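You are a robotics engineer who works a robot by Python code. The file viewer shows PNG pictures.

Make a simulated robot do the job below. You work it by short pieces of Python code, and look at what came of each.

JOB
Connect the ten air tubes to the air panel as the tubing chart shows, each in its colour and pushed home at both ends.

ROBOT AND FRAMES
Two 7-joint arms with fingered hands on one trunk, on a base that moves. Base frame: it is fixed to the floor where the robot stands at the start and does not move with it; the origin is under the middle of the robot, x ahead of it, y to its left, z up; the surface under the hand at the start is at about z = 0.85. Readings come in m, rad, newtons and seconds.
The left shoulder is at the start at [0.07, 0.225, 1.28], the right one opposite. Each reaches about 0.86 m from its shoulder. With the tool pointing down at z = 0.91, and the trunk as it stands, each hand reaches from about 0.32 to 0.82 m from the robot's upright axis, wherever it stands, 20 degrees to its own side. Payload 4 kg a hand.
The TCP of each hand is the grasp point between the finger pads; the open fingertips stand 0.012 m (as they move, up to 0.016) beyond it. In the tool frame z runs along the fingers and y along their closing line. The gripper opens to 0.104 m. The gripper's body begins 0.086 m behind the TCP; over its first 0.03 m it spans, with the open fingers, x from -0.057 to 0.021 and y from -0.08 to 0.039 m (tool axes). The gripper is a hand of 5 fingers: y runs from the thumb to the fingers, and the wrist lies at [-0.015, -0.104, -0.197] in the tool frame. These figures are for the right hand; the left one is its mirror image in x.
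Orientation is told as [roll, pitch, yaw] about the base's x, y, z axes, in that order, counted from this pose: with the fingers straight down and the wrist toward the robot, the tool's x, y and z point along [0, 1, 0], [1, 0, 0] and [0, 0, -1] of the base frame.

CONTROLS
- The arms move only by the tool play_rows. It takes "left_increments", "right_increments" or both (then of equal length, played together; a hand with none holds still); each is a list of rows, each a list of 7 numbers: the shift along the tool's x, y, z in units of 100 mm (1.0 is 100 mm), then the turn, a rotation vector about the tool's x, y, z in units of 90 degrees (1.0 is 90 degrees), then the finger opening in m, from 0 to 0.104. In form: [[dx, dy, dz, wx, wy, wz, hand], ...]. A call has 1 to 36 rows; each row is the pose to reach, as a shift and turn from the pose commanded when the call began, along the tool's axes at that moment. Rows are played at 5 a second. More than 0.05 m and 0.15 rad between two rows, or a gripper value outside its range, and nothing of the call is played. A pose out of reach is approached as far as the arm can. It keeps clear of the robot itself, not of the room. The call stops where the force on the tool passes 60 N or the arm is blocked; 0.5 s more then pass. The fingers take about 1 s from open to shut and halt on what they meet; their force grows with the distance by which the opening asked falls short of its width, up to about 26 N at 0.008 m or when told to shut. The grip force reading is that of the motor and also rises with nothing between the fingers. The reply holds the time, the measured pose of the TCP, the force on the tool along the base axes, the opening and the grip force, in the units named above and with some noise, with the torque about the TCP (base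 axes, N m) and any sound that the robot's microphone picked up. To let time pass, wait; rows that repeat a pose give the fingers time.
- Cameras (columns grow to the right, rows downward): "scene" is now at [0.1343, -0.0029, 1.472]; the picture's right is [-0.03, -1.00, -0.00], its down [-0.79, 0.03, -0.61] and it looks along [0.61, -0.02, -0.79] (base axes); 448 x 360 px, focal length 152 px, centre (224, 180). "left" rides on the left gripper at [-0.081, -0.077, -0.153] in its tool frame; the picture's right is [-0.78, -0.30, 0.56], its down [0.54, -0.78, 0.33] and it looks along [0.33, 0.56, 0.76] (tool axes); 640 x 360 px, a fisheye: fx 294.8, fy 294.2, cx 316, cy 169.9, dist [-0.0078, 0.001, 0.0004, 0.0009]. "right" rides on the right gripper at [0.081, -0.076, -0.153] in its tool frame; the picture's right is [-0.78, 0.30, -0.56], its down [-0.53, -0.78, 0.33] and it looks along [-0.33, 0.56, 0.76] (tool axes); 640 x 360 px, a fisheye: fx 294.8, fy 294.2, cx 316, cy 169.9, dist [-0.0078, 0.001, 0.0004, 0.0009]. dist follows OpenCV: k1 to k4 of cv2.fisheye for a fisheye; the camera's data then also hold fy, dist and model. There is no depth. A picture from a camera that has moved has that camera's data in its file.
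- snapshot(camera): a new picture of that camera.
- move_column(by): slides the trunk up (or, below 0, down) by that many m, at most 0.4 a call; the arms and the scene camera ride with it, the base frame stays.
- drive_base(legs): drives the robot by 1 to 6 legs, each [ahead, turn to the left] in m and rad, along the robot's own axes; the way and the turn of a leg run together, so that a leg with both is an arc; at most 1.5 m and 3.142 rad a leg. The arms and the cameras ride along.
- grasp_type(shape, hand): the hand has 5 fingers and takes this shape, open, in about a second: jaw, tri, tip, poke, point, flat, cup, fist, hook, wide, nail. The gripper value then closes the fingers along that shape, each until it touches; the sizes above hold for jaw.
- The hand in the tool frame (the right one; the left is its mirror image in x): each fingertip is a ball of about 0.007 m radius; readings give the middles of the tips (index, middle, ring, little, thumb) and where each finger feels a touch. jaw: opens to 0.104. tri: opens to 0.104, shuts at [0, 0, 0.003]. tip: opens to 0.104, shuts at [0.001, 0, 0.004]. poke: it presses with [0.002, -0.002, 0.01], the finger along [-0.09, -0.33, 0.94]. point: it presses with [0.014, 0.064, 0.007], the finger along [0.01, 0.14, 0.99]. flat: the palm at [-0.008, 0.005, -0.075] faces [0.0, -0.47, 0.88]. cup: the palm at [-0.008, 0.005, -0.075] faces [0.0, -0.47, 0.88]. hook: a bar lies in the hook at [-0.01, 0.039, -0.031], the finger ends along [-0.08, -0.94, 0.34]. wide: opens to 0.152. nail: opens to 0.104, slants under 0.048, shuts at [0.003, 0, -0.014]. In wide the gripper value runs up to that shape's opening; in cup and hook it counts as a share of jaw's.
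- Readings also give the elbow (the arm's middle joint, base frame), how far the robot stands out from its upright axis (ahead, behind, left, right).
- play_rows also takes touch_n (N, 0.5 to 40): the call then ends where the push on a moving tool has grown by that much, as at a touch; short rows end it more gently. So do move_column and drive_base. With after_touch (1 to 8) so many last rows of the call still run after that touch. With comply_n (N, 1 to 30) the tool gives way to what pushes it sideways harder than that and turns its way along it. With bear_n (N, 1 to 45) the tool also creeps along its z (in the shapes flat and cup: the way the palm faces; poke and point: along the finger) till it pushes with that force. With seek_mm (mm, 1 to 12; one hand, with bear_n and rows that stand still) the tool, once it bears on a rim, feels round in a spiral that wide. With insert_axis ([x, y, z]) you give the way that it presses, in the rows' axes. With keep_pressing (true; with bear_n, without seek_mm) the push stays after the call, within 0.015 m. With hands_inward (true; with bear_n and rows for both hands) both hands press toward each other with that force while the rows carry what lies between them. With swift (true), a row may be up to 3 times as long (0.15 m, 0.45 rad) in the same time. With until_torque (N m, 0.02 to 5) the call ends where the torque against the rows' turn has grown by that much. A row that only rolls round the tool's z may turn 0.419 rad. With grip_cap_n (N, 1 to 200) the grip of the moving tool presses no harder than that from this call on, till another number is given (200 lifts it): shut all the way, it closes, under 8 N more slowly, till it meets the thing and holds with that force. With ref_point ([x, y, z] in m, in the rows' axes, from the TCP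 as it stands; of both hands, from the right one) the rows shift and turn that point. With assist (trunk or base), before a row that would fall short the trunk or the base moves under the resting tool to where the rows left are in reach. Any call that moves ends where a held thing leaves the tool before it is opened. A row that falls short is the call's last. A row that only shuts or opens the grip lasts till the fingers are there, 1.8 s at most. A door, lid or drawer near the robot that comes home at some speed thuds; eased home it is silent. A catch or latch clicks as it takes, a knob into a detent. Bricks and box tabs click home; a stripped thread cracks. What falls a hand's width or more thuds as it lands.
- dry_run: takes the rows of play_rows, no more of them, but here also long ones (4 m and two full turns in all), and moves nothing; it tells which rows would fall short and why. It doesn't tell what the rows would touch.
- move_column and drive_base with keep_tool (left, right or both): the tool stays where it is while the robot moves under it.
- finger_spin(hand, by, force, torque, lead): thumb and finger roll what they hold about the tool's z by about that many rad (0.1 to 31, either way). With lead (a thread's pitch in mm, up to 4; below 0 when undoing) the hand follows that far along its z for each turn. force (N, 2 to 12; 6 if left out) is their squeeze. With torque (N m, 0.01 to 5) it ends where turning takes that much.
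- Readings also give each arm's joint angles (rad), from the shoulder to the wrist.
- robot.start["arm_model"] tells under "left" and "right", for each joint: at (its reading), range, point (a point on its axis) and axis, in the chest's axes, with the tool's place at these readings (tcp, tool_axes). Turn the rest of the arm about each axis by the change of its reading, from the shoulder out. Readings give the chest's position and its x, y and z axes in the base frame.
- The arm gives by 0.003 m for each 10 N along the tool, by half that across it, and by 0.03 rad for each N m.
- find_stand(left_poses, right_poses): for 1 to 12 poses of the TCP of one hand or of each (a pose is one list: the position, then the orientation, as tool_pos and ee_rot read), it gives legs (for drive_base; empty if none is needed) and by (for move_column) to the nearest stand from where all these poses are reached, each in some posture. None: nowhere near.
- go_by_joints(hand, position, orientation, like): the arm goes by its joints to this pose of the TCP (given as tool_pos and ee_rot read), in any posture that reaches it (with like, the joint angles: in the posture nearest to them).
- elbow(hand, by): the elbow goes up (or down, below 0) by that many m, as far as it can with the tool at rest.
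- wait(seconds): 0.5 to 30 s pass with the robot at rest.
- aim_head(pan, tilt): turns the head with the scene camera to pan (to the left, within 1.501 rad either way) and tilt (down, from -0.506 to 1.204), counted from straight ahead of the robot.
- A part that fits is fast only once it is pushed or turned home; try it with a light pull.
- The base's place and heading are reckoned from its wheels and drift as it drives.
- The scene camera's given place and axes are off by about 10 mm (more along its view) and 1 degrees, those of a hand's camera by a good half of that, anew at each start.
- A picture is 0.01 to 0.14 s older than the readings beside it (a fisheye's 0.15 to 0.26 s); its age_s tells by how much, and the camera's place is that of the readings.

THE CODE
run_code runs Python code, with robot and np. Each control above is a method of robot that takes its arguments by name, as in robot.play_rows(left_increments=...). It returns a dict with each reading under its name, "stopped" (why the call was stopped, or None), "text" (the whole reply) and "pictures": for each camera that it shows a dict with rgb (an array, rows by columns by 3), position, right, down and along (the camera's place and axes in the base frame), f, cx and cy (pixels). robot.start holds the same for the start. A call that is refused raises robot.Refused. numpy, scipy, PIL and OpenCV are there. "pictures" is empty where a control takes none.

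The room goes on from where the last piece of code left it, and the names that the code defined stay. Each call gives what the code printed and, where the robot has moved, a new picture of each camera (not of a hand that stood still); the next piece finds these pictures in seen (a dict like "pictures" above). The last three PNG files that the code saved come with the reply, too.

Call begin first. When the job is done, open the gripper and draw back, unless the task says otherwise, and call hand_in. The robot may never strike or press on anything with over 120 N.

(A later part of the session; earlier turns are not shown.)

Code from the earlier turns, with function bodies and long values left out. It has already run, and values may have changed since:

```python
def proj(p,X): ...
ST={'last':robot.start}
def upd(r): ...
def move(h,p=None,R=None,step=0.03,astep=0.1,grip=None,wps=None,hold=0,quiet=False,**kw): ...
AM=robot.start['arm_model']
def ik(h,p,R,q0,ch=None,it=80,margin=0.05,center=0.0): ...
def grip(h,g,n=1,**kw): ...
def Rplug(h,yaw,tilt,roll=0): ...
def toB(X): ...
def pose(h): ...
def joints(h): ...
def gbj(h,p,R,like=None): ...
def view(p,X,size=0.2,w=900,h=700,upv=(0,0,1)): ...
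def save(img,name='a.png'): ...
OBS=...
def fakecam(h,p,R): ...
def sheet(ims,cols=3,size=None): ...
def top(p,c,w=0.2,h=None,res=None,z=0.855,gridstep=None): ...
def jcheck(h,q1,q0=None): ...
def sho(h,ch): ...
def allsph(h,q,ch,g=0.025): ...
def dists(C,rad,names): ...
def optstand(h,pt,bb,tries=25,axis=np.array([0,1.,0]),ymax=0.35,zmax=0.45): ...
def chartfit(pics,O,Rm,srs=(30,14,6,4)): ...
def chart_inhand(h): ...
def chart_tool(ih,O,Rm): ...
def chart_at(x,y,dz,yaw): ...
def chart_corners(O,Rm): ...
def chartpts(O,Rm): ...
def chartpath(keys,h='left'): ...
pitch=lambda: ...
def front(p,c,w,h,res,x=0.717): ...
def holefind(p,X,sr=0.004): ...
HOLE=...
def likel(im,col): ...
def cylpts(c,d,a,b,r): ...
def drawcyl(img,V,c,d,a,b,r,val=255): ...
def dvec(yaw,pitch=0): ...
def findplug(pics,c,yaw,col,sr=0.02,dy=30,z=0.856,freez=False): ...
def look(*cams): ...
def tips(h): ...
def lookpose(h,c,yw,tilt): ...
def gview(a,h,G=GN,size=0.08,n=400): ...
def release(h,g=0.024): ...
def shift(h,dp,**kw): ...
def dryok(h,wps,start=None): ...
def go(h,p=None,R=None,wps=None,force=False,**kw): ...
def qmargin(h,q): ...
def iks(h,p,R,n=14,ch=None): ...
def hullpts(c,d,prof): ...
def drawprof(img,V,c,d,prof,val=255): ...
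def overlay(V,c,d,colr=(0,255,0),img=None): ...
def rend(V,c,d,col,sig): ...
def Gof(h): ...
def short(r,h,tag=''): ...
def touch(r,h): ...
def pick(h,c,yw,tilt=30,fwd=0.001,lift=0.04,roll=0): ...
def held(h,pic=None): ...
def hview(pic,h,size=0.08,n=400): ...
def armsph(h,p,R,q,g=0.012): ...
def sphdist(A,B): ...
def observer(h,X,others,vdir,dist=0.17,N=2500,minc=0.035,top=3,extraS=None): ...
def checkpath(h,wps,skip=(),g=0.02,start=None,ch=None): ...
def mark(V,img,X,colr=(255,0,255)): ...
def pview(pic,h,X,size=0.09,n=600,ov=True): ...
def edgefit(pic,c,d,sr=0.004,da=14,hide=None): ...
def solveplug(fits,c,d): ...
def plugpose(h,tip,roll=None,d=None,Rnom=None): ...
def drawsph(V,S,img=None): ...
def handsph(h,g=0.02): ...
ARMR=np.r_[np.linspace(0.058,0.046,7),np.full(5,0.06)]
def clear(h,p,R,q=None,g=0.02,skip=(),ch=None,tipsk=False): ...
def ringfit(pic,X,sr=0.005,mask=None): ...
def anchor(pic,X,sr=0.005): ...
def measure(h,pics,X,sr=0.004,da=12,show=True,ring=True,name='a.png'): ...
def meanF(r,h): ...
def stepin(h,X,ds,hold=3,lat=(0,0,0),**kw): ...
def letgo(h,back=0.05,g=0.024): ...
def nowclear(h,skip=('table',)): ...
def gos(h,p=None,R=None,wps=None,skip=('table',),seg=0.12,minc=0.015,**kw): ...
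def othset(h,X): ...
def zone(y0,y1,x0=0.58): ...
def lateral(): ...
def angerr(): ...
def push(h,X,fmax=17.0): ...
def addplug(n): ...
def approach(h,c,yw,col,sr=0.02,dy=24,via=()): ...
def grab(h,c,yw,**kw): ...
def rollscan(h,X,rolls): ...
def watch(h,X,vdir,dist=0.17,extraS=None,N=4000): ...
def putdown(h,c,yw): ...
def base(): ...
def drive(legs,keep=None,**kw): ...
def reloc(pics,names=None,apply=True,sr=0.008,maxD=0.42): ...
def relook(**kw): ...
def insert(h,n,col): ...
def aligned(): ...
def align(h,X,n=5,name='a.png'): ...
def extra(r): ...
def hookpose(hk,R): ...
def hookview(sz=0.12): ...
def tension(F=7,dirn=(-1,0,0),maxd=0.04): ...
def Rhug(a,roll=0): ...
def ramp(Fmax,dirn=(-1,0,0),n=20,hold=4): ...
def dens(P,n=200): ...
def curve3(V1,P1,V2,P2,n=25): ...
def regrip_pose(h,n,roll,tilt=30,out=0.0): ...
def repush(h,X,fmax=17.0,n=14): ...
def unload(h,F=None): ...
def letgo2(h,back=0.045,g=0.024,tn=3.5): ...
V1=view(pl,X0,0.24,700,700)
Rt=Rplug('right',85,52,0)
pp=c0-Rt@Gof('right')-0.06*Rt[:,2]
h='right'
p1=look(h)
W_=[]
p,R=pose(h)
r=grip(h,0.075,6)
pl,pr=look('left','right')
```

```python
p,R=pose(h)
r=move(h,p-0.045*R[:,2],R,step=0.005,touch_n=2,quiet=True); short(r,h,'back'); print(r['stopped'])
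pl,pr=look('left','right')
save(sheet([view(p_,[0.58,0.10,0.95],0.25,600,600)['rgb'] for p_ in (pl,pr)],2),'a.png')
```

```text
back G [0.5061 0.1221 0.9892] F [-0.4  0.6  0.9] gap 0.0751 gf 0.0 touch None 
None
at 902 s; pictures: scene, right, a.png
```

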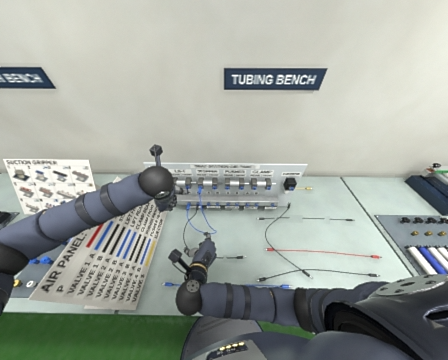

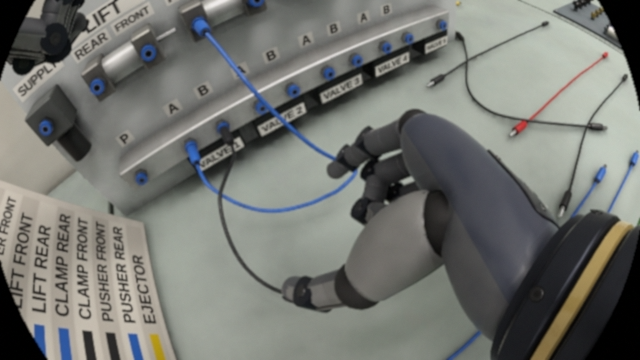

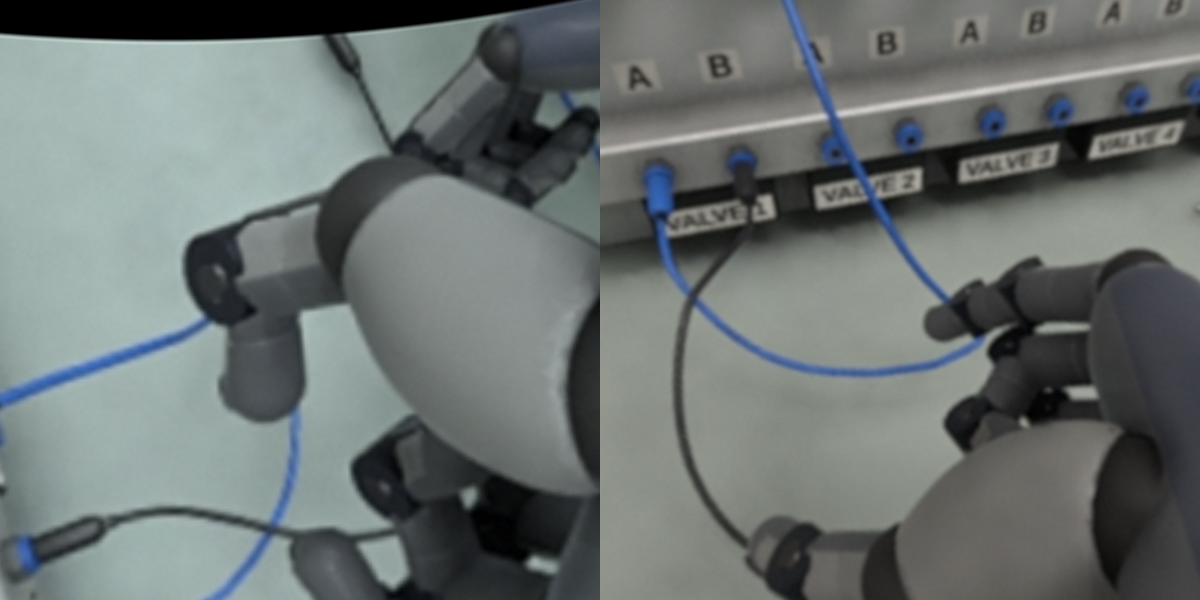

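```python
prA=pr
gos('right',wps=[([0.50,0.03,1.0],Rplug('right',60,48,0)),([0.53,-0.04,0.97],Rt)])
grip(h,0.026,3)
prA=look('right')
gos('right',wps=[(pp+[-0.012,0.0,0.0],Rt)])
prB=look('right')
c0=np.array([0.60,0.055,0.90])
V2=view(prA,c0,0.14,700,700); V3=view(prB,c0,0.14,700,700)
save(np.hstack([V2['rgb'],V3['rgb']]),'a.png'); print(prA['position'],prB['position'])
```

```text
[ 0.4484 -0.0997  1.1272] [ 0.5174 -0.0502  1.0834]
at 909 s; pictures: scene, right, a.png
```

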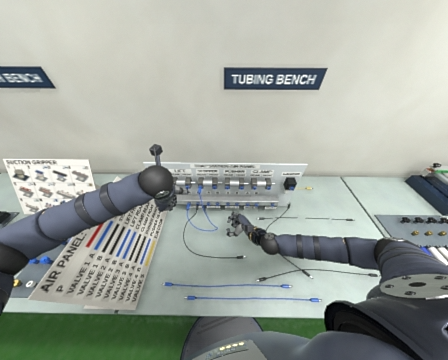

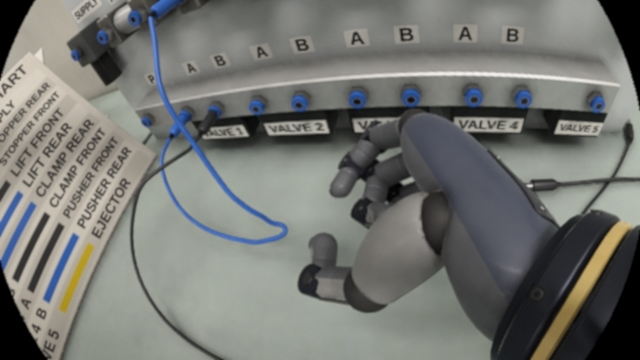

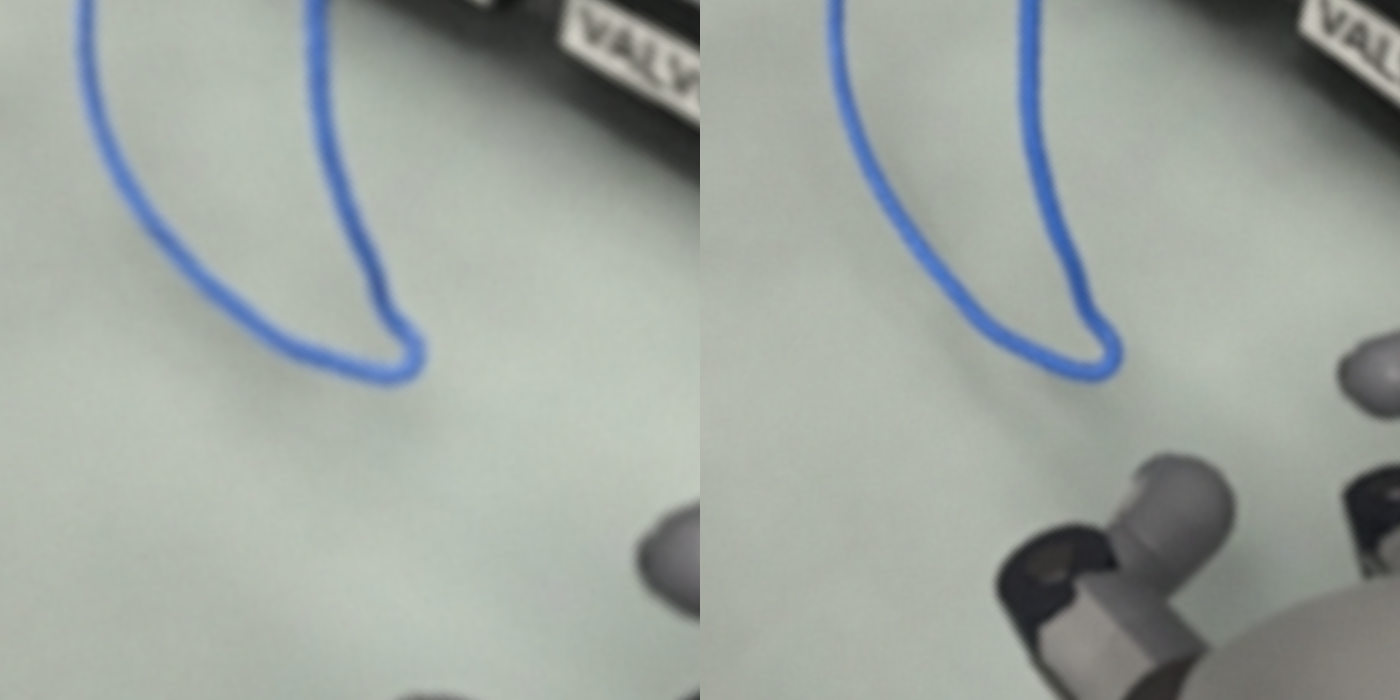

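```python
Rl=Rplug('right',80,25,0)
gos('right',wps=[([0.58,-0.12,1.0],Rl),([0.62,-0.36,1.04],Rl)])
pr=look('right')
save(top(pr,[0.56,-0.2],0.9,0.56,0.0007,gridstep=0.05),'a.png'); print(joints('right'))
```

```text
[ 0.686  1.887 -1.517  1.993 -0.302 -0.098  2.534]
at 915 s; pictures: scene, right, a.png
```

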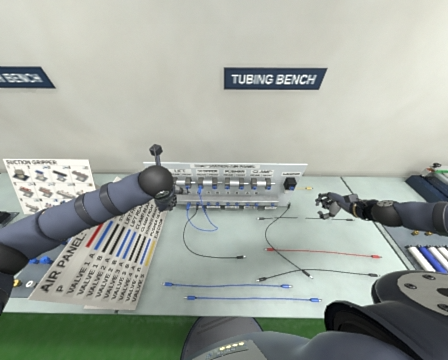

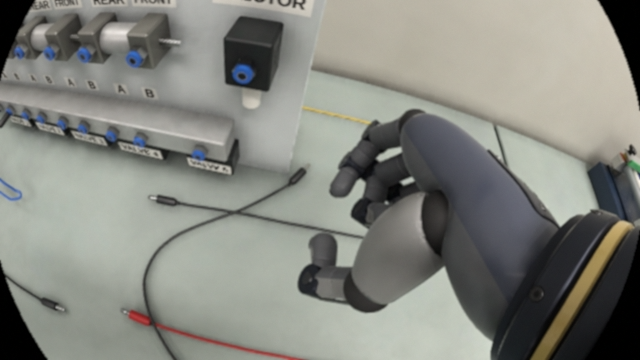

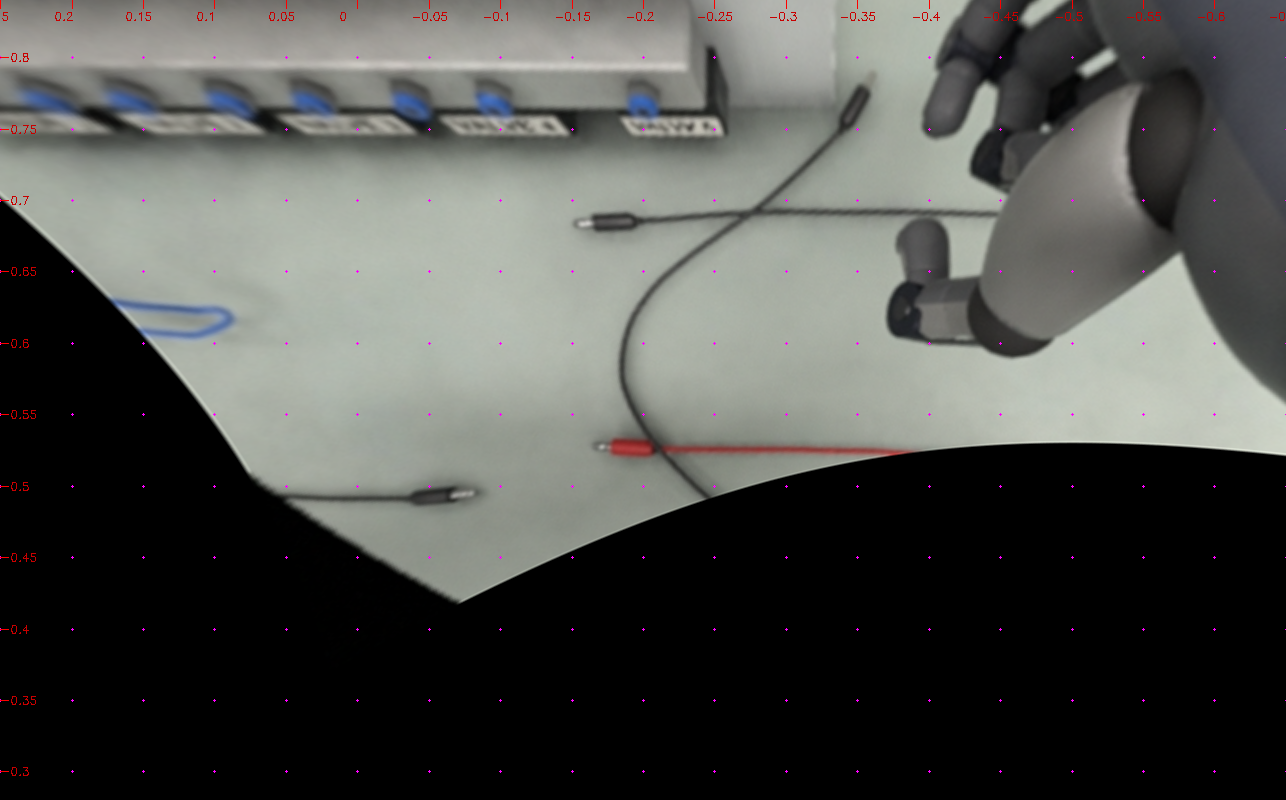

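```python
for y in (-0.18,-0.22,-0.24,-0.255,-0.30,-0.33):
  o=[]
  for yw,ti,ro in ((92,30,0),(92,30,-8),(92,20,0),(92,40,0),(105,30,0),(92,40,-8)):
    R=Rplug('right',yw,ti,ro); p=np.array([0.685+(0.006 if y<-0.23 else 0),y,0.856])-R@Gof('right')
    o.append(clear('right',p,R,None,0.02,('table',),tipsk=True))
  print(y,o)
print({k:OBS[k] for k in ('man','cyl','ejb','c_v5','c_v4B','panel','pbase')})
save(view(pr,[0.692,-0.276,0.853],0.05,600,600)['rgb'],'a.png')
print(handsph('right',0.02).round(3))
```

```text
-0.18 [(-0.006, 'man', 4), (-0.003, 'man', 3), (-0.006, 'man', 4), (-0.006, 'man', 4), (-0.012, 'man', 6), (-0.003, 'man', 3)]
-0.22 [(-0.006, 'man', 4), (-0.004, 'c_v5', 4), (-0.008, 'c_v5', 4), (-0.005, 'man', 4), (-0.011, 'man', 4), (-0.003, 'man', 3)]
-0.24 [(-0.007, 'man', 3), (-0.009, 'man', 3), (-0.01, 'man', 4), (-0.004, 'man', 3), (-0.01, 'man', 4), (-0.007, 'man', 3)]
-0.255 [(0.003, 'man', 3), (0.003, 'man', 3), (-0.001, 'man', 3), (0.008, 'man', 3), (-0.004, 'man', 3), (0.007, 'man', 3)]
-0.3 [(0.021, 'panel', 3), (0.024, 'panel', 3), (0.021, 'panel', 3), (0.021, 'panel', 3), (0.016, 'panel', 6), (0.024, 'panel', 3)]
-0.33 [(0.021, 'panel', 3), (0.024, 'panel', 3), (0.021, 'panel', 3), (0.021, 'panel', 3), (0.017, 'panel', 4), (0.024, 'panel', 3)]
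{'man': ([0.729, -0.25, 0.885], [0.78, 0.305, 0.947]), 'cyl': ([0.729, -0.305, 1.043], [0.78, 0.352, 1.09]), 'ejb': ([0.74, -0.293, 1.01], [0.78, -0.273, 1.05]), 'c_v5': ([np.float64(0.7158307032188422), np.float64(-0.23663973553125178), np.float64(0.9227146075247551)], [np.float64(0.7298307032188422), np.float64(-0.22063973553125177), np.float64(0.9387146075247551)]), 'c_v4B': ([np.float64(0.7164900642106672), np.float64(-0.15438484098888716), np.float64(0.9227146075247551)], [np.float64(0.7304900642106672), np.float64(-0.13838484098888715), np.float64(0.9387146075247551)]), 'panel': ([0.762, -0.34, 0.85], [0.78, 0.38, 1.17]), 'pbase': ([0.77, -0.34, 0.85], [0.872, 0.366, 0.86])}
[[ 0.     0.017  0.003  0.008]
 [ 0.    -0.017  0.003  0.008]
 [ 0.003  0.026 -0.018  0.01 ]
 [ 0.005  0.038 -0.04   0.012]
 [ 0.008  0.033 -0.075  0.016]
 [-0.012  0.03  -0.075  0.014]
 [-0.03   0.028 -0.075  0.014]
 [-0.046  0.022 -0.08   0.014]
 [-0.01   0.025 -0.04   0.012]
 [-0.027  0.02  -0.045  0.012]
 [-0.04   0.018 -0.052  0.012]
 [-0.009 -0.004 -0.047  0.009]
 [-0.025 -0.006 -0.055  0.009]
 [-0.036 -0.008 -0.062  0.009]
 [ 0.    -0.023 -0.018  0.011]
 [ 0.    -0.033 -0.04   0.015]
 [ 0.    -0.04  -0.07   0.02 ]
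 [-0.017 -0.015 -0.11   0.042]
 [-0.015 -0.055 -0.14   0.04 ]
 [-0.015 -0.104 -0.197  0.047]
 [ 0.086 -0.084 -0.173  0.021]]
at 915 s; pictures: a.png
```

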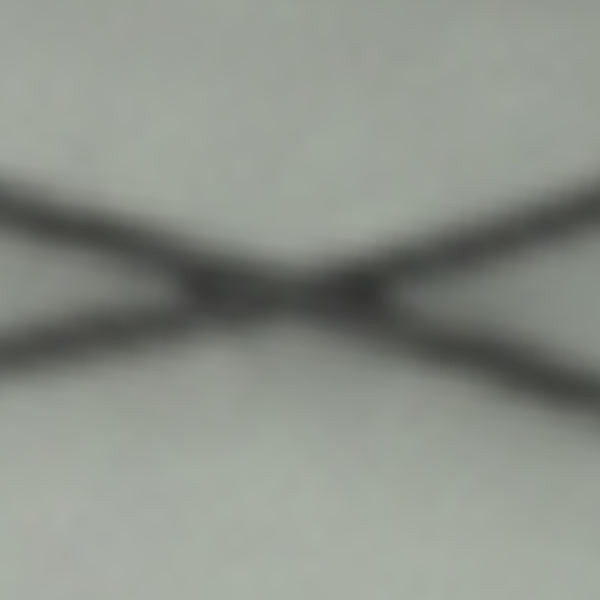

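```python
h='right'; grip(h,0.020,3)
c=np.array([0.692,-0.36,0.853]); R=Rplug(h,90,22,0)
gos(h,c-R@Gof(h)+[0,0,0.05],R,seg=0.2)
p1=look(h); save(top(p1,c,0.16,0.16,0.0003,z=0.852,gridstep=0.01),'a.png'); print(joints(h))
```

```text
Traceback (most recent call last):
  File "code142", line 4, in <module>
    gos(h,c-R@Gof(h)+[0,0,0.05],R,seg=0.2)
    ~~~^^^^^^^^^^^^^^^^^^^^^^^^^^^^^^^^^^^
  File "code71", line 5, in gos
    if not ok: raise Exception(t)
               ^^^^^^^^^^^^^^^^^^
Exception: right hand would fall short: row 3, 4 (row 3: joint 3, 7 at its end (1 is at the shoulder); short by 0.027 m and 0.035 rad; another posture of the arm reaches the last pose; with assist the robot looks for a place from which the rows are in reach)
at 917 s; pictures: scene, right
```

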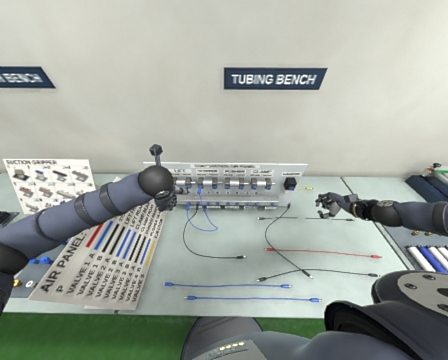

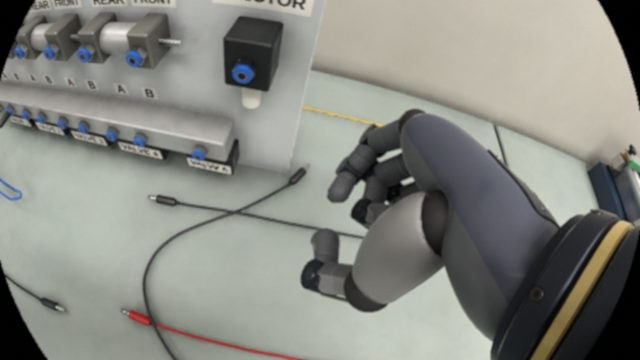

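```python
print([ (j['range']) for j in robot.start['arm_model']['right']['joints']] if 'joints' in robot.start['arm_model']['right'] else robot.start['arm_model']['right'].keys())
pt=c-R@Gof(h)+[0,0,0.1]
for yw in (90,):
    for q in iks(h,pt,Rplug(h,yw,22,0))[:5]: print(q.round(2),jcheck(h,q))
```

```text
dict_keys(['at', 'range', 'point', 'axis', 'slides', 'tcp', 'tool_axes'])
[-0.18  0.57  0.55  1.53  1.05 -1.08 -0.14] ((-0.042, 'panel', 17), array([ 0.6208, -0.361 ,  0.9391]), array([ 0.8255, -0.2482,  1.0851]))
[-0.27  0.71  0.43  1.53  1.16 -0.93 -0.05] ((-0.036, 'panel', 17), array([ 0.6208, -0.361 ,  0.9391]), array([ 0.7994, -0.2596,  1.0587]))
[ 0.75  1.5  -1.58  1.53 -0.11  0.08  2.17] ((0.03, 'panel', 3), array([ 0.6208, -0.3659,  0.9391]), array([ 0.692 , -0.3571,  1.0402]))
[-0.38  0.91  0.27  1.53  1.32 -0.71  0.05] ((-0.018, 'cyl', 17), array([ 0.6208, -0.361 ,  0.9391]), array([ 0.7647, -0.2791,  1.0424]))
[ 0.    0.36  0.77  1.53  0.83 -1.31 -0.32] ((-0.031, 'panel', 17), array([ 0.6208, -0.361 ,  0.9391]), array([ 0.8665, -0.2358,  1.1523]))
at 917 s; pictures: none, as the robot has not moved
```

```python
print(AM['right']['range'])
r=upd(robot.elbow(hand='right',by=-0.12)); print(joints(h),r['stopped'],r['text'][:200])
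print(dryok(h,[(c-R@Gof(h)+[0,0,0.05],R)]))
```

```text
[[-1.15192, 2.96706], [-0.40143, 2.56563], [-2.56563, 2.56563], [0.03491, 2.51327], [-2.86234, 2.86234], [-2.00713, 2.00713], [-3.00197, 3.00197]]
[ 1.859  2.063 -2.278  1.991  1.232 -0.463  0.686] None time: 919.3
left_tool_pos: [0.5663, 0.3115, 1.13]
left_ee_rot: [-0.527, 0.524, 1.783]
left_ft_force: [0.4, -0.3, 0.2]
left_ft_torque: [0.02, 0.02, 0.0]
left_finger_gap: 0.0248
left_grasp_force: 0.1
le
(False, 'right hand would fall short: row 3 (row 3: joint 3 at its end (1 is at the shoulder); short by 0.034 m and 0.035 rad; another posture of the arm reaches the last pose; with assist the robot looks for a place from which the rows are in reach)')
at 919 s; pictures: scene
```

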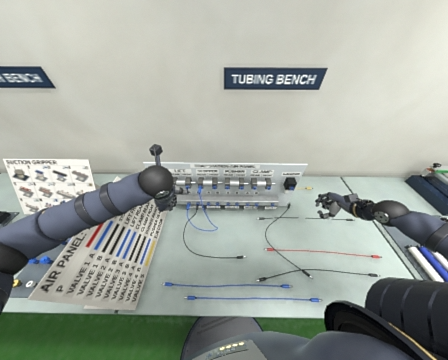

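```python
def repost(h,p,R,pref=None,minc=0.05,n=20,doit=True):
    Q=iks(h,p,R,n=n); out=[]
    for q in Q:
        if abs(q[5])<0.35 or qmargin(h,q)<0.2: continue
        j=jcheck(h,q)
        sc=np.linalg.norm(q-np.array(pref)) if pref is not None else -qmargin(h,q)
        if j[0][0]>minc: out.append((sc,q,j))
    out.sort(key=lambda t:t[0])
    for o in out[:4]: print(o[1].round(2),o[2])
    if out and doit: return gbj(h,p,R,out[0][1])
    if not out: print('no posture')
repost(h,np.array([0.56,-0.44,1.03]),Rplug(h,90,22,0),pref=[-0.3,0.9,0.2,1.9,1.2,-0.9,0.1]); print(joints(h))
print(dryok(h,[(c-R@Gof(h)+[0,0,0.05],R)]))
```

```text
[ 0.16  1.99 -1.39  1.82  1.07  0.47  1.07] ((0.091, 'cyl', 2), array([ 0.56  , -0.4591,  1.03  ]), array([ 0.6198, -0.3599,  1.0423]))
[ 1.51  2.12 -2.1   1.82  2.19 -0.42 -0.43] ((0.091, 'cyl', 2), array([ 0.56  , -0.44  ,  1.0251]), array([ 0.6198, -0.3599,  1.0394]))
[ 1.58  2.15 -2.12  1.82  2.1  -0.46 -0.37] ((0.091, 'cyl', 2), array([ 0.56  , -0.44  ,  1.0254]), array([ 0.6198, -0.3599,  1.0394]))
[ 1.59  2.15 -2.12  1.82  2.09 -0.46 -0.36] ((0.091, 'cyl', 2), array([ 0.56  , -0.44  ,  1.0254]), array([ 0.6198, -0.3599,  1.0394]))
right t 923.0 pos [ 0.5605 -0.4409  1.0298] rpy [21.9 -0.1 -0. ] F [-0.3 -1.6 -0.2] gap 0.0208 gf 0.0 q [ 0.17  1.99 -1.4   1.82  1.08  0.47  1.06] stop None 
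[ 0.168  1.986 -1.396  1.82   1.077  0.468  1.058]
(True, 'every row is in reach')
at 923 s; pictures: scene, right
```

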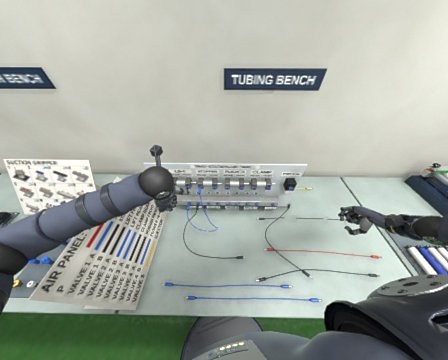

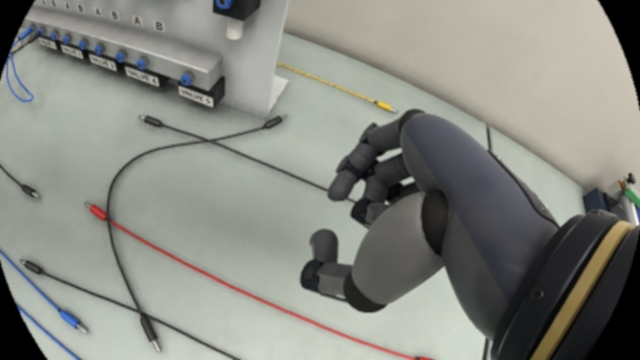

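```python
pq=np.array([0.52,-0.44,1.05]); Rq=Rplug(h,90,22,0)
for q0 in ([-0.3,0.9,0.2,1.9,1.2,-0.9,0.1],[-0.3,1.2,-0.3,1.9,1.3,-0.5,0.3],[0,1.4,-0.8,1.9,1.3,-0.3,0.6]):
    q,e=ik(h,pq,Rq,np.array(q0),it=60,center=0.0); print(q.round(2),e,jcheck(h,q))
```

```text
[-1.03  0.62  1.06  1.92  1.6  -1.   -0.2 ] 0.00015982584430494635 ((0.026, 'c_ejector', 6), array([ 0.52  , -0.4401,  0.9672]), array([ 0.6415, -0.2122,  1.0501]))
[-0.37  2.14 -1.25  1.92  1.43  0.85  0.84] 3.357278099281695e-06 ((0.183, 'cyl', 3), array([ 0.52  , -0.44  ,  1.0298]), array([ 0.5602, -0.4398,  1.05  ]))
[-0.11  2.1  -1.37  1.92  1.3   0.7   0.88] 4.519528717694814e-06 ((0.183, 'cyl', 3), array([ 0.52  , -0.44  ,  1.0298]), array([ 0.5602, -0.4393,  1.05  ]))
at 923 s; pictures: none, as the robot has not moved
```

```python
gos(h,c-R@Gof(h)+[0,0,0.04],R,seg=0.2)
p1=look(h); save(top(p1,c,0.16,0.16,0.0003,z=0.852,gridstep=0.01),'a.png'); print(joints(h))
```

```text
[ 0.469  1.354 -1.363  1.351  0.459  0.124  1.548]
at 926 s; pictures: scene, right, a.png
```

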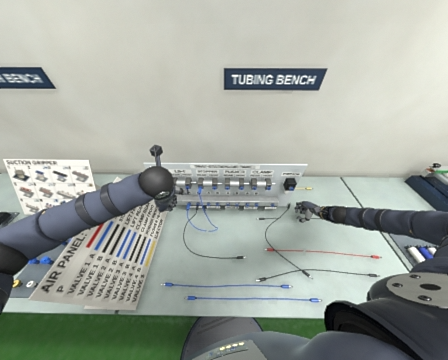

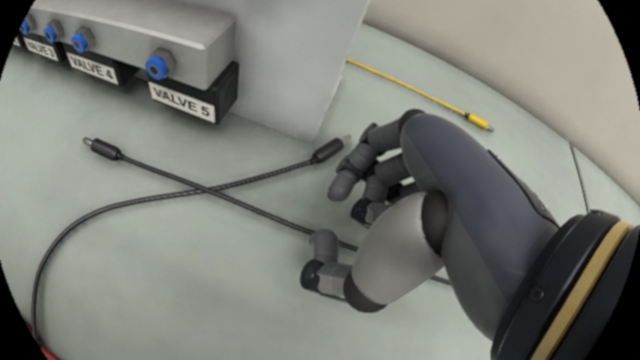

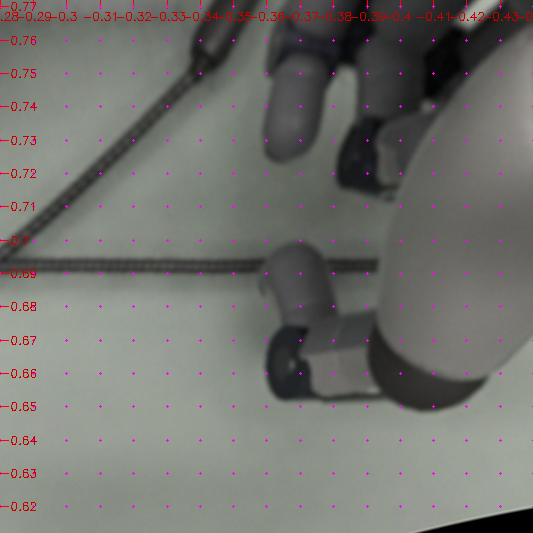

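```python
c=np.array([0.6925,-0.36,0.853])
ok=pick(h,c,90,tilt=22,fwd=0,lift=0.035); print(ok)
p,R=pose(h)
if ok:
    W_=[(p+[-0.02,-0.07,0.01],R),(p+[-0.075,-0.15,0.0],Rplug(h,75,22,0))]
    print(dryok(h,W_),checkpath(h,W_,('table',)))
    gos(h,wps=W_,step=0.012,astep=0.05)
p1=look(h); save(top(p1,[0.65,-0.35],0.5,0.4,0.0006,z=0.855,gridstep=0.05),'a.png'); print(joints(h))
```

```text
down G [ 0.6939 -0.3607  0.8575] F [-0.1 -0.3  0.6] gap 0.0208 gf 0.0 touch  [-, [-0.0025, -0.0198, -0.0073]] STOP stopped in row 5 (right hand): the force on the tool changed by as muc
shut G [ 0.6936 -0.3583  0.8579] F [ 0.6 -0.6  2.7] gap 0.0 gf 4.7 touch  [[-0.0004, 0.0071, -0.0072], [-0.0017, -0.0051, -0.0064]] 
lift G [ 0.6934 -0.3579  0.893 ] F [-0.1  0.4  0.2] gap 0.0 gf 4.5 touch None 
tips (array([ 0.0033,  0.0045, -0.0132]), array([ 0.0039, -0.0102, -0.015 ])) inhand (array([-0.0009, -0.0033, -0.0101]), array([ 0.9264, -0.0006,  0.3765]))
False
[ 0.499  1.347 -1.393  1.342  0.445  0.124  1.566]
at 935 s; pictures: scene, right, a.png
```

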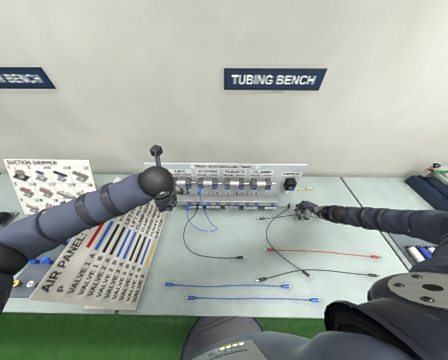

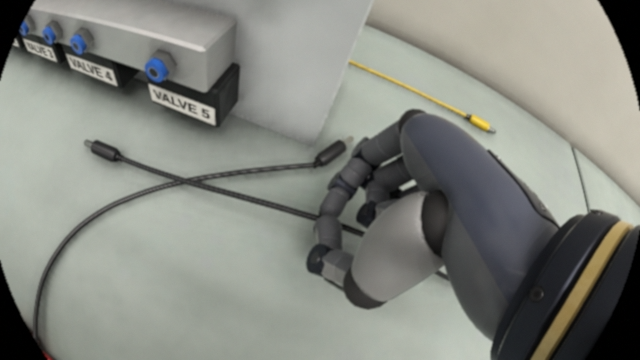

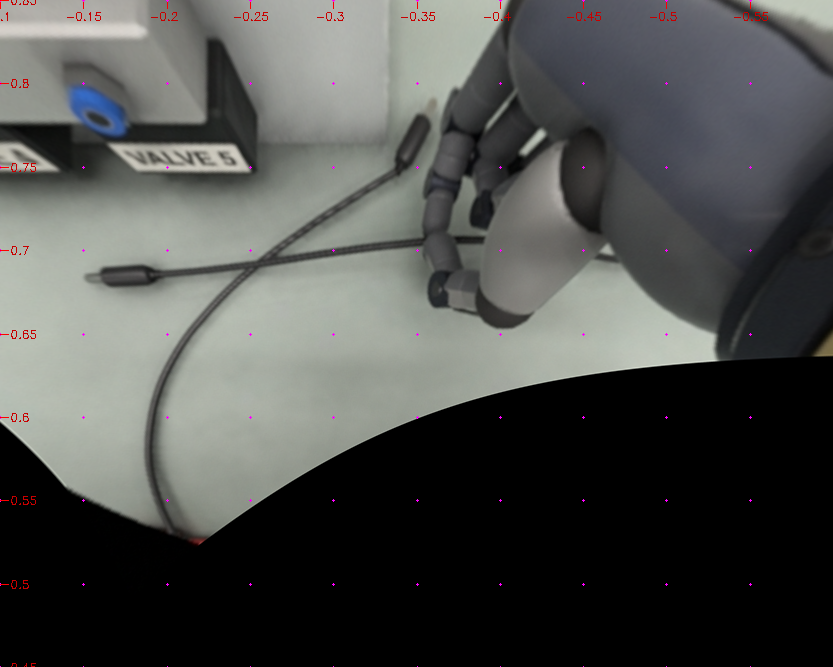

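```python
p,R=pose(h)
W_=[(p+[-0.03,-0.05,0.07],R),(p+[-0.08,-0.07,0.17],Rplug(h,88,22,0))]
print(dryok(h,W_),checkpath(h,W_,('table',)))
gos(h,wps=W_,step=0.012,astep=0.05)
p1,ps=look(h,'scene'); save(view(ps,[0.6,-0.35,0.92],0.7,900,600)['rgb'],'a.png'); print(joints(h))
```

```text
(True, 'every row is in reach') ((0.042, 'panel', 3), 0.0, array([ 0.41,  1.94, -1.36,  1.8 ,  0.59,  0.25,  1.57]))
[ 0.496  1.937 -1.412  1.805  0.457  0.22   1.681]
at 940 s; pictures: scene, right, a.png
```

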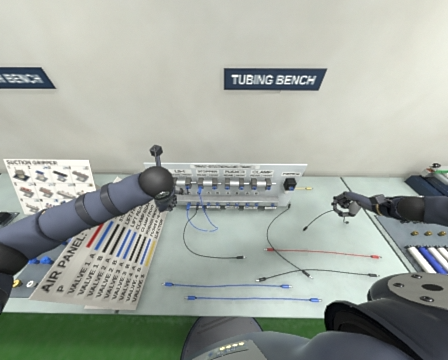

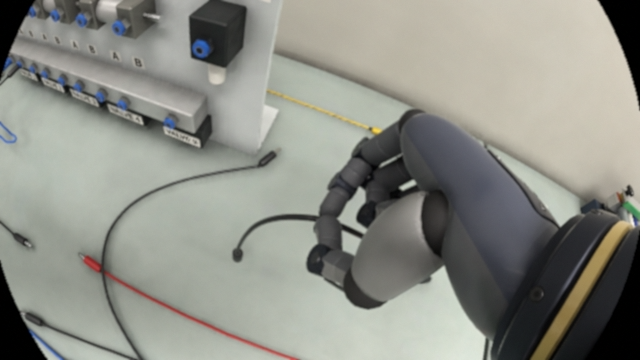

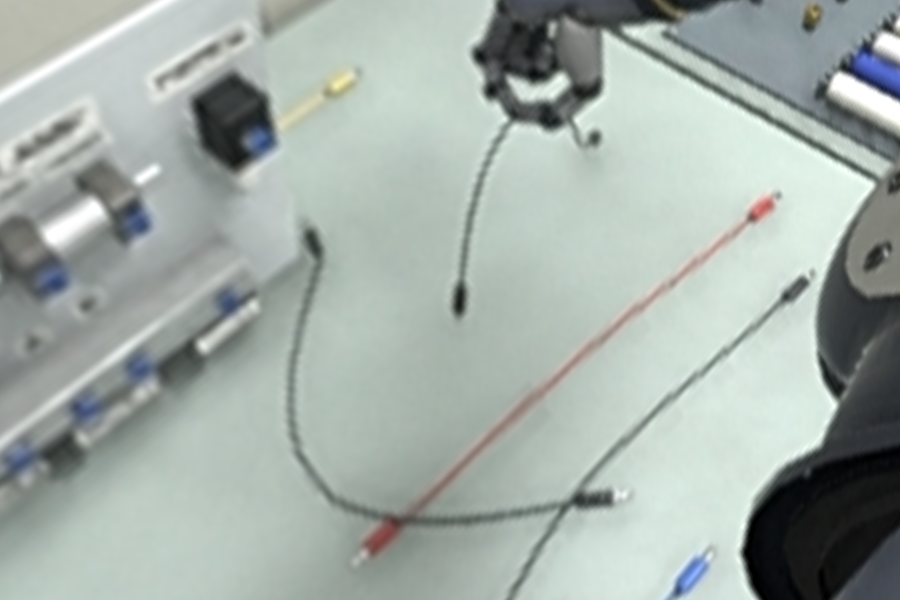

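```python
R=Rplug(h,90,22,0); G=Gof(h)
W_=[(np.array([0.595,-0.23,1.05])-R@G,R),(np.array([0.595,-0.24,0.98])-R@G,R),(np.array([0.595,-0.28,0.90])-R@G,R),(np.array([0.595,-0.285,0.868])-R@G,R)]
print(dryok(h,W_),checkpath(h,W_,('table',)))
gos(h,wps=W_,step=0.012,astep=0.05)
release(h,0.024); shift(h,[0,0,0.06],step=0.012,quiet=True)
p1=look(h); save(top(p1,[0.58,-0.2],0.5,0.4,0.0006,z=0.855,gridstep=0.05),'a.png'); print(joints(h))
```

```text
(True, 'every row is in reach') ((0.066, 'c_ejector', 3), 0.0, array([ 0.29,  1.37, -1.38,  1.69, -0.88, -0.32,  2.84]))
[ 0.819  1.522 -1.866  1.878 -0.682 -0.326  2.707]
at 953 s; pictures: scene, right, a.png
```

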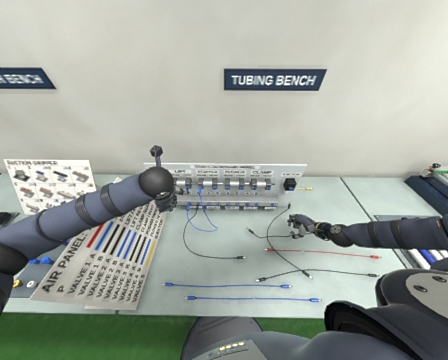

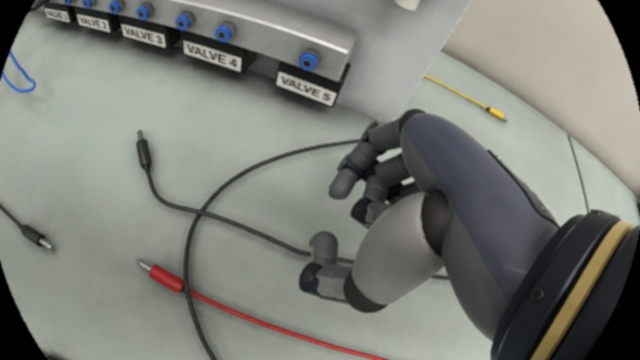

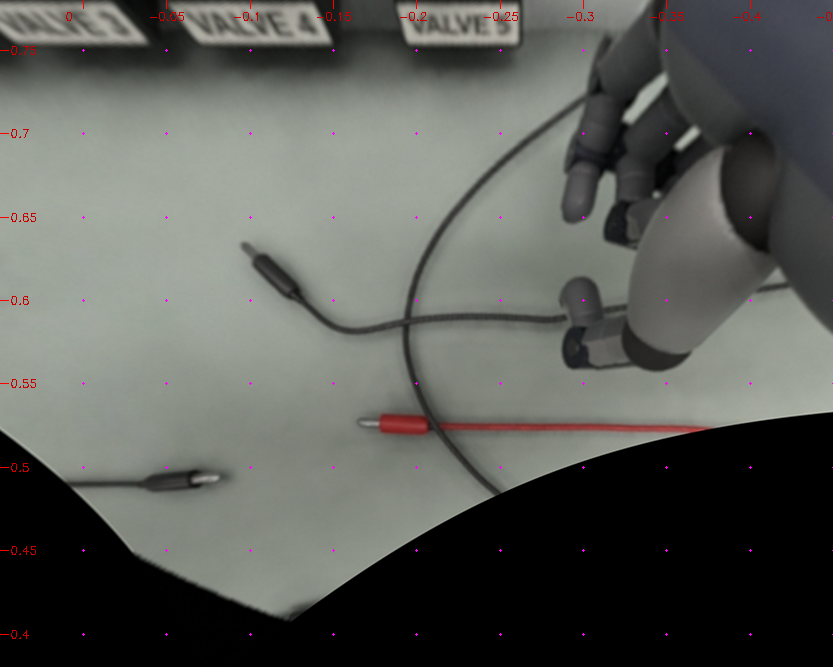

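```python
Rl=Rplug('left',0,50,30); cs=np.array([0.625,0.093,0.98])
pre=cs-Rl@Gof('left')-0.065*Rl[:,2]
W_=[([0.57,0.16,1.08],Rl),(pre,Rl)]
print(dryok('left',W_),checkpath('left',W_,('table',)))
gos('left',wps=W_)
gos('right',wps=[([0.56,-0.13,0.96],Rplug('right',75,40,0))])
pl,pr=look('left','right')
V1=view(pl,cs,0.2,700,700); V2=view(pr,cs,0.2,700,700)
save(np.hstack([V1['rgb'],V2['rgb']]),'a.png')
```

```text
(True, 'every row is in reach') ((0.012, 'chart15', 32), 0.0, array([ 0.21,  0.05, -0.93,  1.88, -0.42, -1.57,  2.63]))
elbow up (0.012, 'chart15', 32) [ 1.37  0.45 -1.52  1.92  0.93 -1.59  3.  ]
elbow up (0.011, 'chart15', 32) [ 1.38  0.45 -1.53  1.92  0.94 -1.58  3.  ]
Traceback (most recent call last):
  File "code151", line 6, in <module>
    gos('left',wps=W_)
    ~~~^^^^^^^^^^^^^^^
  File "code71", line 16, in gos
    r=_go(h,wps=w,skip=skip,minc=minc,**kw)
  File "code12", line 6, in go
    if w[0]<minc: raise Exception('clearance %s'%(w,))
                  ^^^^^^^^^^^^^^^^^^^^^^^^^^^^^^^^^^^^
Exception: clearance (0.011, 'chart15', 32)
at 954 s; pictures: scene
```

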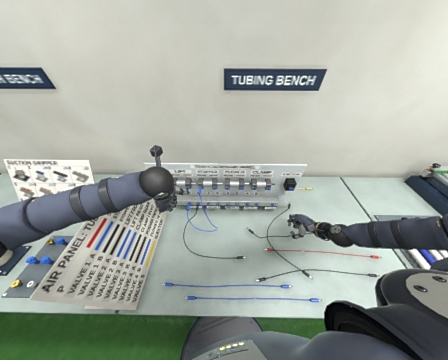

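```python
print(joints('left'),nowclear('left'),toB(ST['last']['left_elbow']) if 'left_elbow' in ST['last'] else [k for k in ST['last']], ARMR)
def q_at(h,p,R,q0=None):
    q,e=ik(h,np.asarray(p,float),R,joints(h) if q0 is None else q0,it=60,center=0.0); return q,e
for yw,ti,ro in ((0,50,30),(0,40,20),(-20,45,20),(-30,40,10),(-30,40,30),(0,35,10),(-45,35,20)):
    Rl=Rplug('left',yw,ti,ro); o=[]
    for g in (cs-0.065*Rl[:,2],cs,np.array([0.59,0.20,0.94])):
        p=g-Rl@Gof('left'); q,e=q_at('left',p,Rl); o.append((clear('left',p,Rl,q,0.03,('table',)),round(e,3),q[[0,1,2,5,6]].round(2).tolist()))
    cam=fakecam('left',p,Rl)
    print((yw,ti,ro),o,'cam',cam['position'].round(3),[proj(cam,HOLE[n]).round().tolist() for n in ('v2A','v2B')])
```

```text
[ 1.379  0.452 -1.531  1.925  0.939 -1.581  3.005] (0.107, 'p_stopR', 1) [0.362  0.4496 1.3212] [0.058 0.056 0.054 0.052 0.05  0.048 0.046 0.06  0.06  0.06  0.06  0.06 ]
(0, 50, 30) [((0.054, 'chart13', 32), np.float64(0.0), [0.49, 0.2, -1.22, -1.67, 2.95]), ((0.059, 'p_v1B', 2), np.float64(0.0), [0.52, 0.08, -1.2, -1.51, 2.95]), ((0.053, 'chart13', 22), np.float64(0.0), [0.42, 0.38, -1.14, -1.34, 2.95])] cam [0.534 0.208 1.108] [[457.0, 303.0], [458.0, 346.0]]
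(0, 40, 20) [((0.057, 'chart14', 32), np.float64(0.0), [0.77, 0.16, -1.4, -1.85, 2.95]), ((0.061, 'p_v1B', 2), np.float64(0.0), [0.76, 0.06, -1.42, -1.67, 2.95]), ((0.013, 'chart15', 32), np.float64(0.0), [0.69, 0.38, -1.42, -1.52, 2.95])] cam [0.561 0.181 1.114] [[494.0, 295.0], [502.0, 344.0]]
(-20, 45, 20) [((0.032, 'chart15', 32), np.float64(0.0), [0.96, 0.37, -1.64, -1.5, 2.95]), ((0.05, 'p_v1B', 2), np.float64(0.0), [0.93, 0.22, -1.65, -1.38, 2.95]), ((0.011, 'chart15', 32), np.float64(0.0), [0.86, 0.53, -1.66, -1.19, 2.95])] cam [0.543 0.196 1.111] [[491.0, 235.0], [511.0, 275.0]]
(-30, 40, 10) [((0.071, 'p_stopR', 2), np.float64(0.0), [1.24, 0.31, -1.91, -1.43, 2.94]), ((0.05, 'p_v1B', 2), np.float64(0.0), [1.16, 0.18, -1.93, -1.32, 2.94]), ((0.046, 'chart15', 22), np.float64(0.0), [1.08, 0.49, -1.95, -1.17, 2.93])] cam [0.54  0.173 1.108] [[500.0, 194.0], [534.0, 228.0]]
(-30, 40, 30) [((0.078, 'chart15', 32), np.float64(0.0), [1.17, 0.48, -1.72, -1.11, 2.79]), ((0.045, 'p_v1B', 2), np.float64(0.0), [1.11, 0.31, -1.76, -1.06, 2.83]), ((0.038, 'chart15', 22), np.float64(0.0), [1.04, 0.6, -1.78, -0.87, 2.76])] cam [0.571 0.225 1.114] [[493.0, 192.0], [516.0, 229.0]]
(0, 35, 10) [((0.09, 'p_stopR', 2), np.float64(0.003), [0.92, 0.06, -1.53, -1.96, 2.95]), ((0.064, 'p_v1B', 2), np.float64(0.0), [0.9, -0.01, -1.58, -1.77, 2.95]), ((0.026, 'chart15', 32), np.float64(0.0), [0.83, 0.3, -1.59, -1.65, 2.95])] cam [0.575 0.152 1.11 ] [[520.0, 291.0], [535.0, 344.0]]
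(-45, 35, 20) [((0.053, 'p_stopR', 3), np.float64(0.0), [1.26, 0.46, -1.78, -1.05, 2.46]), ((0.043, 'p_v1B', 2), np.float64(0.0), [1.18, 0.31, -1.83, -1.0, 2.52]), ((0.047, 'chart15', 23), np.float64(0.0), [1.11, 0.59, -1.86, -0.81, 2.46])] cam [0.566 0.198 1.116] [[487.0, 136.0], [525.0, 163.0]]
at 954 s; pictures: none, as the robot has not moved
```

```python
Rl=Rplug('left',-30,40,30)
pre=cs-Rl@Gof('left')-0.065*Rl[:,2]
W_=[([0.57,0.17,1.09],Rl),(pre,Rl)]
print(dryok('left',W_),checkpath('left',W_,('table',)))
gos('left',wps=W_)
gos('right',wps=[([0.56,-0.14,0.96],Rplug('right',70,42,0))])
pl,pr=look('left','right')
V1=view(pl,cs,0.2,700,700); V2=view(pr,cs,0.2,700,700)
save(np.hstack([V1['rgb'],V2['rgb']]),'a.png'); print(joints('left'),joints('right'))
```

```text
(True, 'every row is in reach') ((0.002, 'chart15', 32), 0.0, array([ 0.74,  0.44, -1.23,  1.88,  0.42, -1.3 ,  2.41]))
elbow up (0.004, 'chart15', 32) [ 1.31  0.68 -1.69  2.14  0.69 -1.19  2.76]
elbow up (0.017, 'chart15', 32) [ 1.49  0.66 -1.87  2.15  0.74 -1.1   2.88]
[ 1.096  0.496 -1.639  1.885  0.545 -1.138  2.723] [ 0.752  1.316 -1.904  2.199 -0.63  -0.962  2.974]
at 961 s; pictures: scene, right, left, a.png
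```

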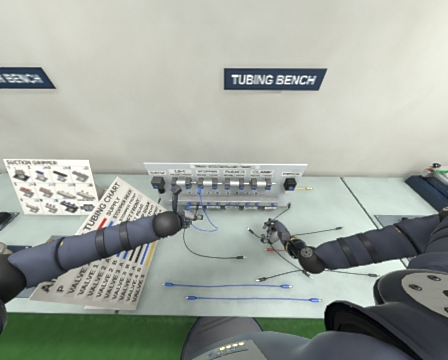

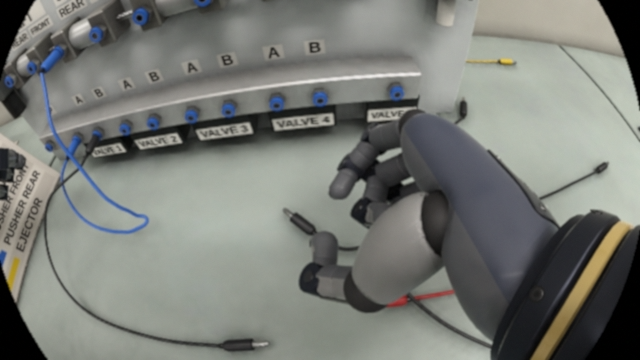

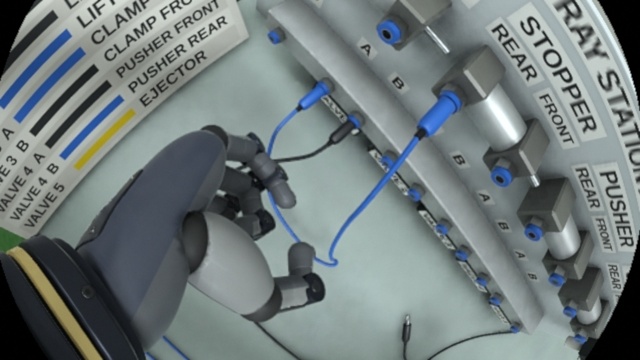

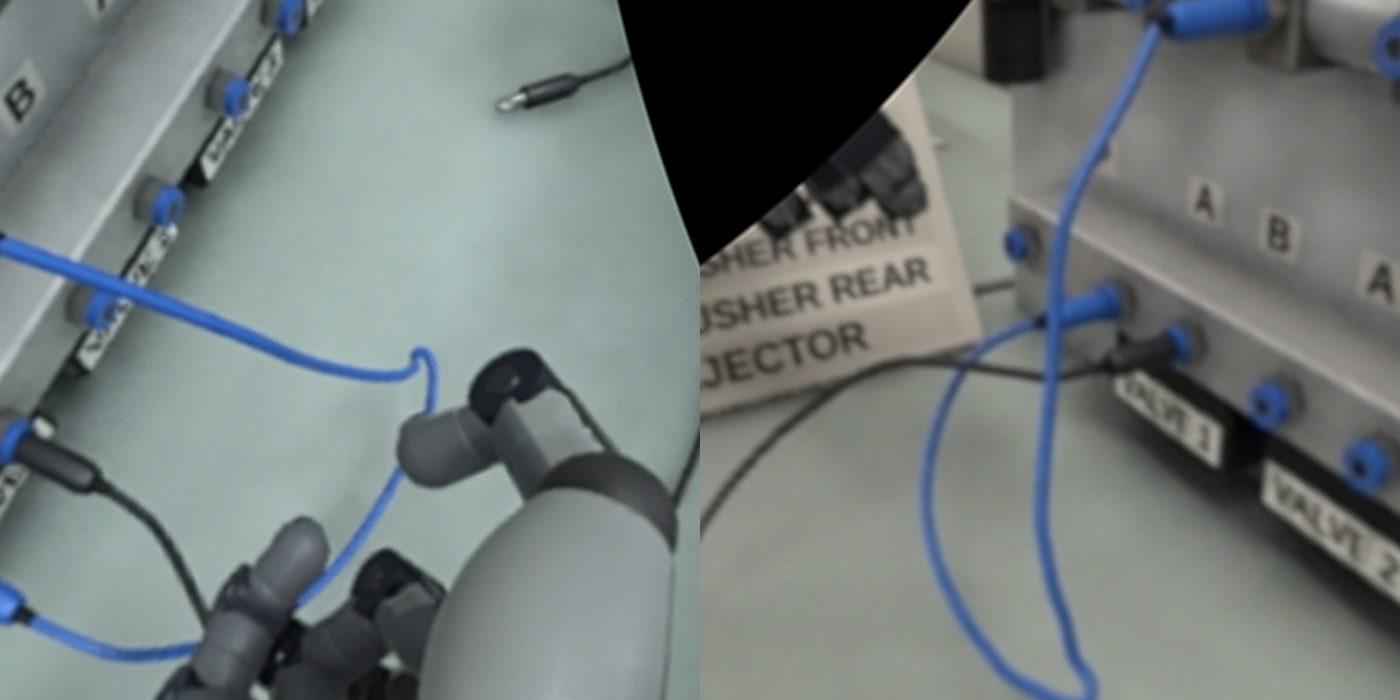

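```python
P1=[(5,245),(120,290),(220,330),(300,360),(360,375),(400,375),(415,358)]
P2=[(u-700,v) for u,v in [(1155,30),(1120,105),(1078,190),(1058,260),(1052,380),(1042,500),(1052,590),(1075,660)]]
for o in curve3(V1,P1,V2,P2,12): print(o)
```

```text
[(1, array([0.683, 0.127, 1.057]))]
[(12, array([0.678, 0.125, 1.052]))]
[(24, array([0.673, 0.123, 1.046]))]
[(37, array([0.667, 0.121, 1.039]))]
[(50, array([0.661, 0.119, 1.033]))]
[(65, array([0.654, 0.116, 1.025]))]
[(82, array([0.647, 0.114, 1.017]))]
[(103, array([0.64 , 0.11 , 1.006]))]
[(134, array([0.634, 0.104, 0.988]))]
[(175, array([0.626, 0.095, 0.965]))]
[(216, array([0.617, 0.084, 0.942]))]
[(235, array([0.61 , 0.072, 0.938]))]
at 961 s; pictures: none, as the robot has not moved
```

```python
h='left'; grip(h,0.034,3)
g=np.array([0.630,0.099,0.976])+0.011*Rl[:,2]
r=move(h,g-Rl@Gof(h),Rl,step=0.008,touch_n=3,quiet=True); short(r,h,'in')
p1=look(h)
r=grip(h,0.0,6,grip_cap_n=8); short(r,h,'shut')
pl,pr=look('left','right')
save(sheet([view(p_,g,0.12,450,450)['rgb'] for p_ in (p1,pl,pr)],3),'a.png'); print(nowclear(h))
```

```text
in G [0.6349 0.0945 0.9693] F [ 0.3  0.1 -0.4] gap 0.0337 gf 0.0 touch None 
shut G [0.6349 0.0945 0.9694] F [ 0.  -0.1 -0.1] gap 0.0 gf 7.8 touch None 
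(0.039, 'chart15', 32)
at 970 s; pictures: scene, left, a.png
```

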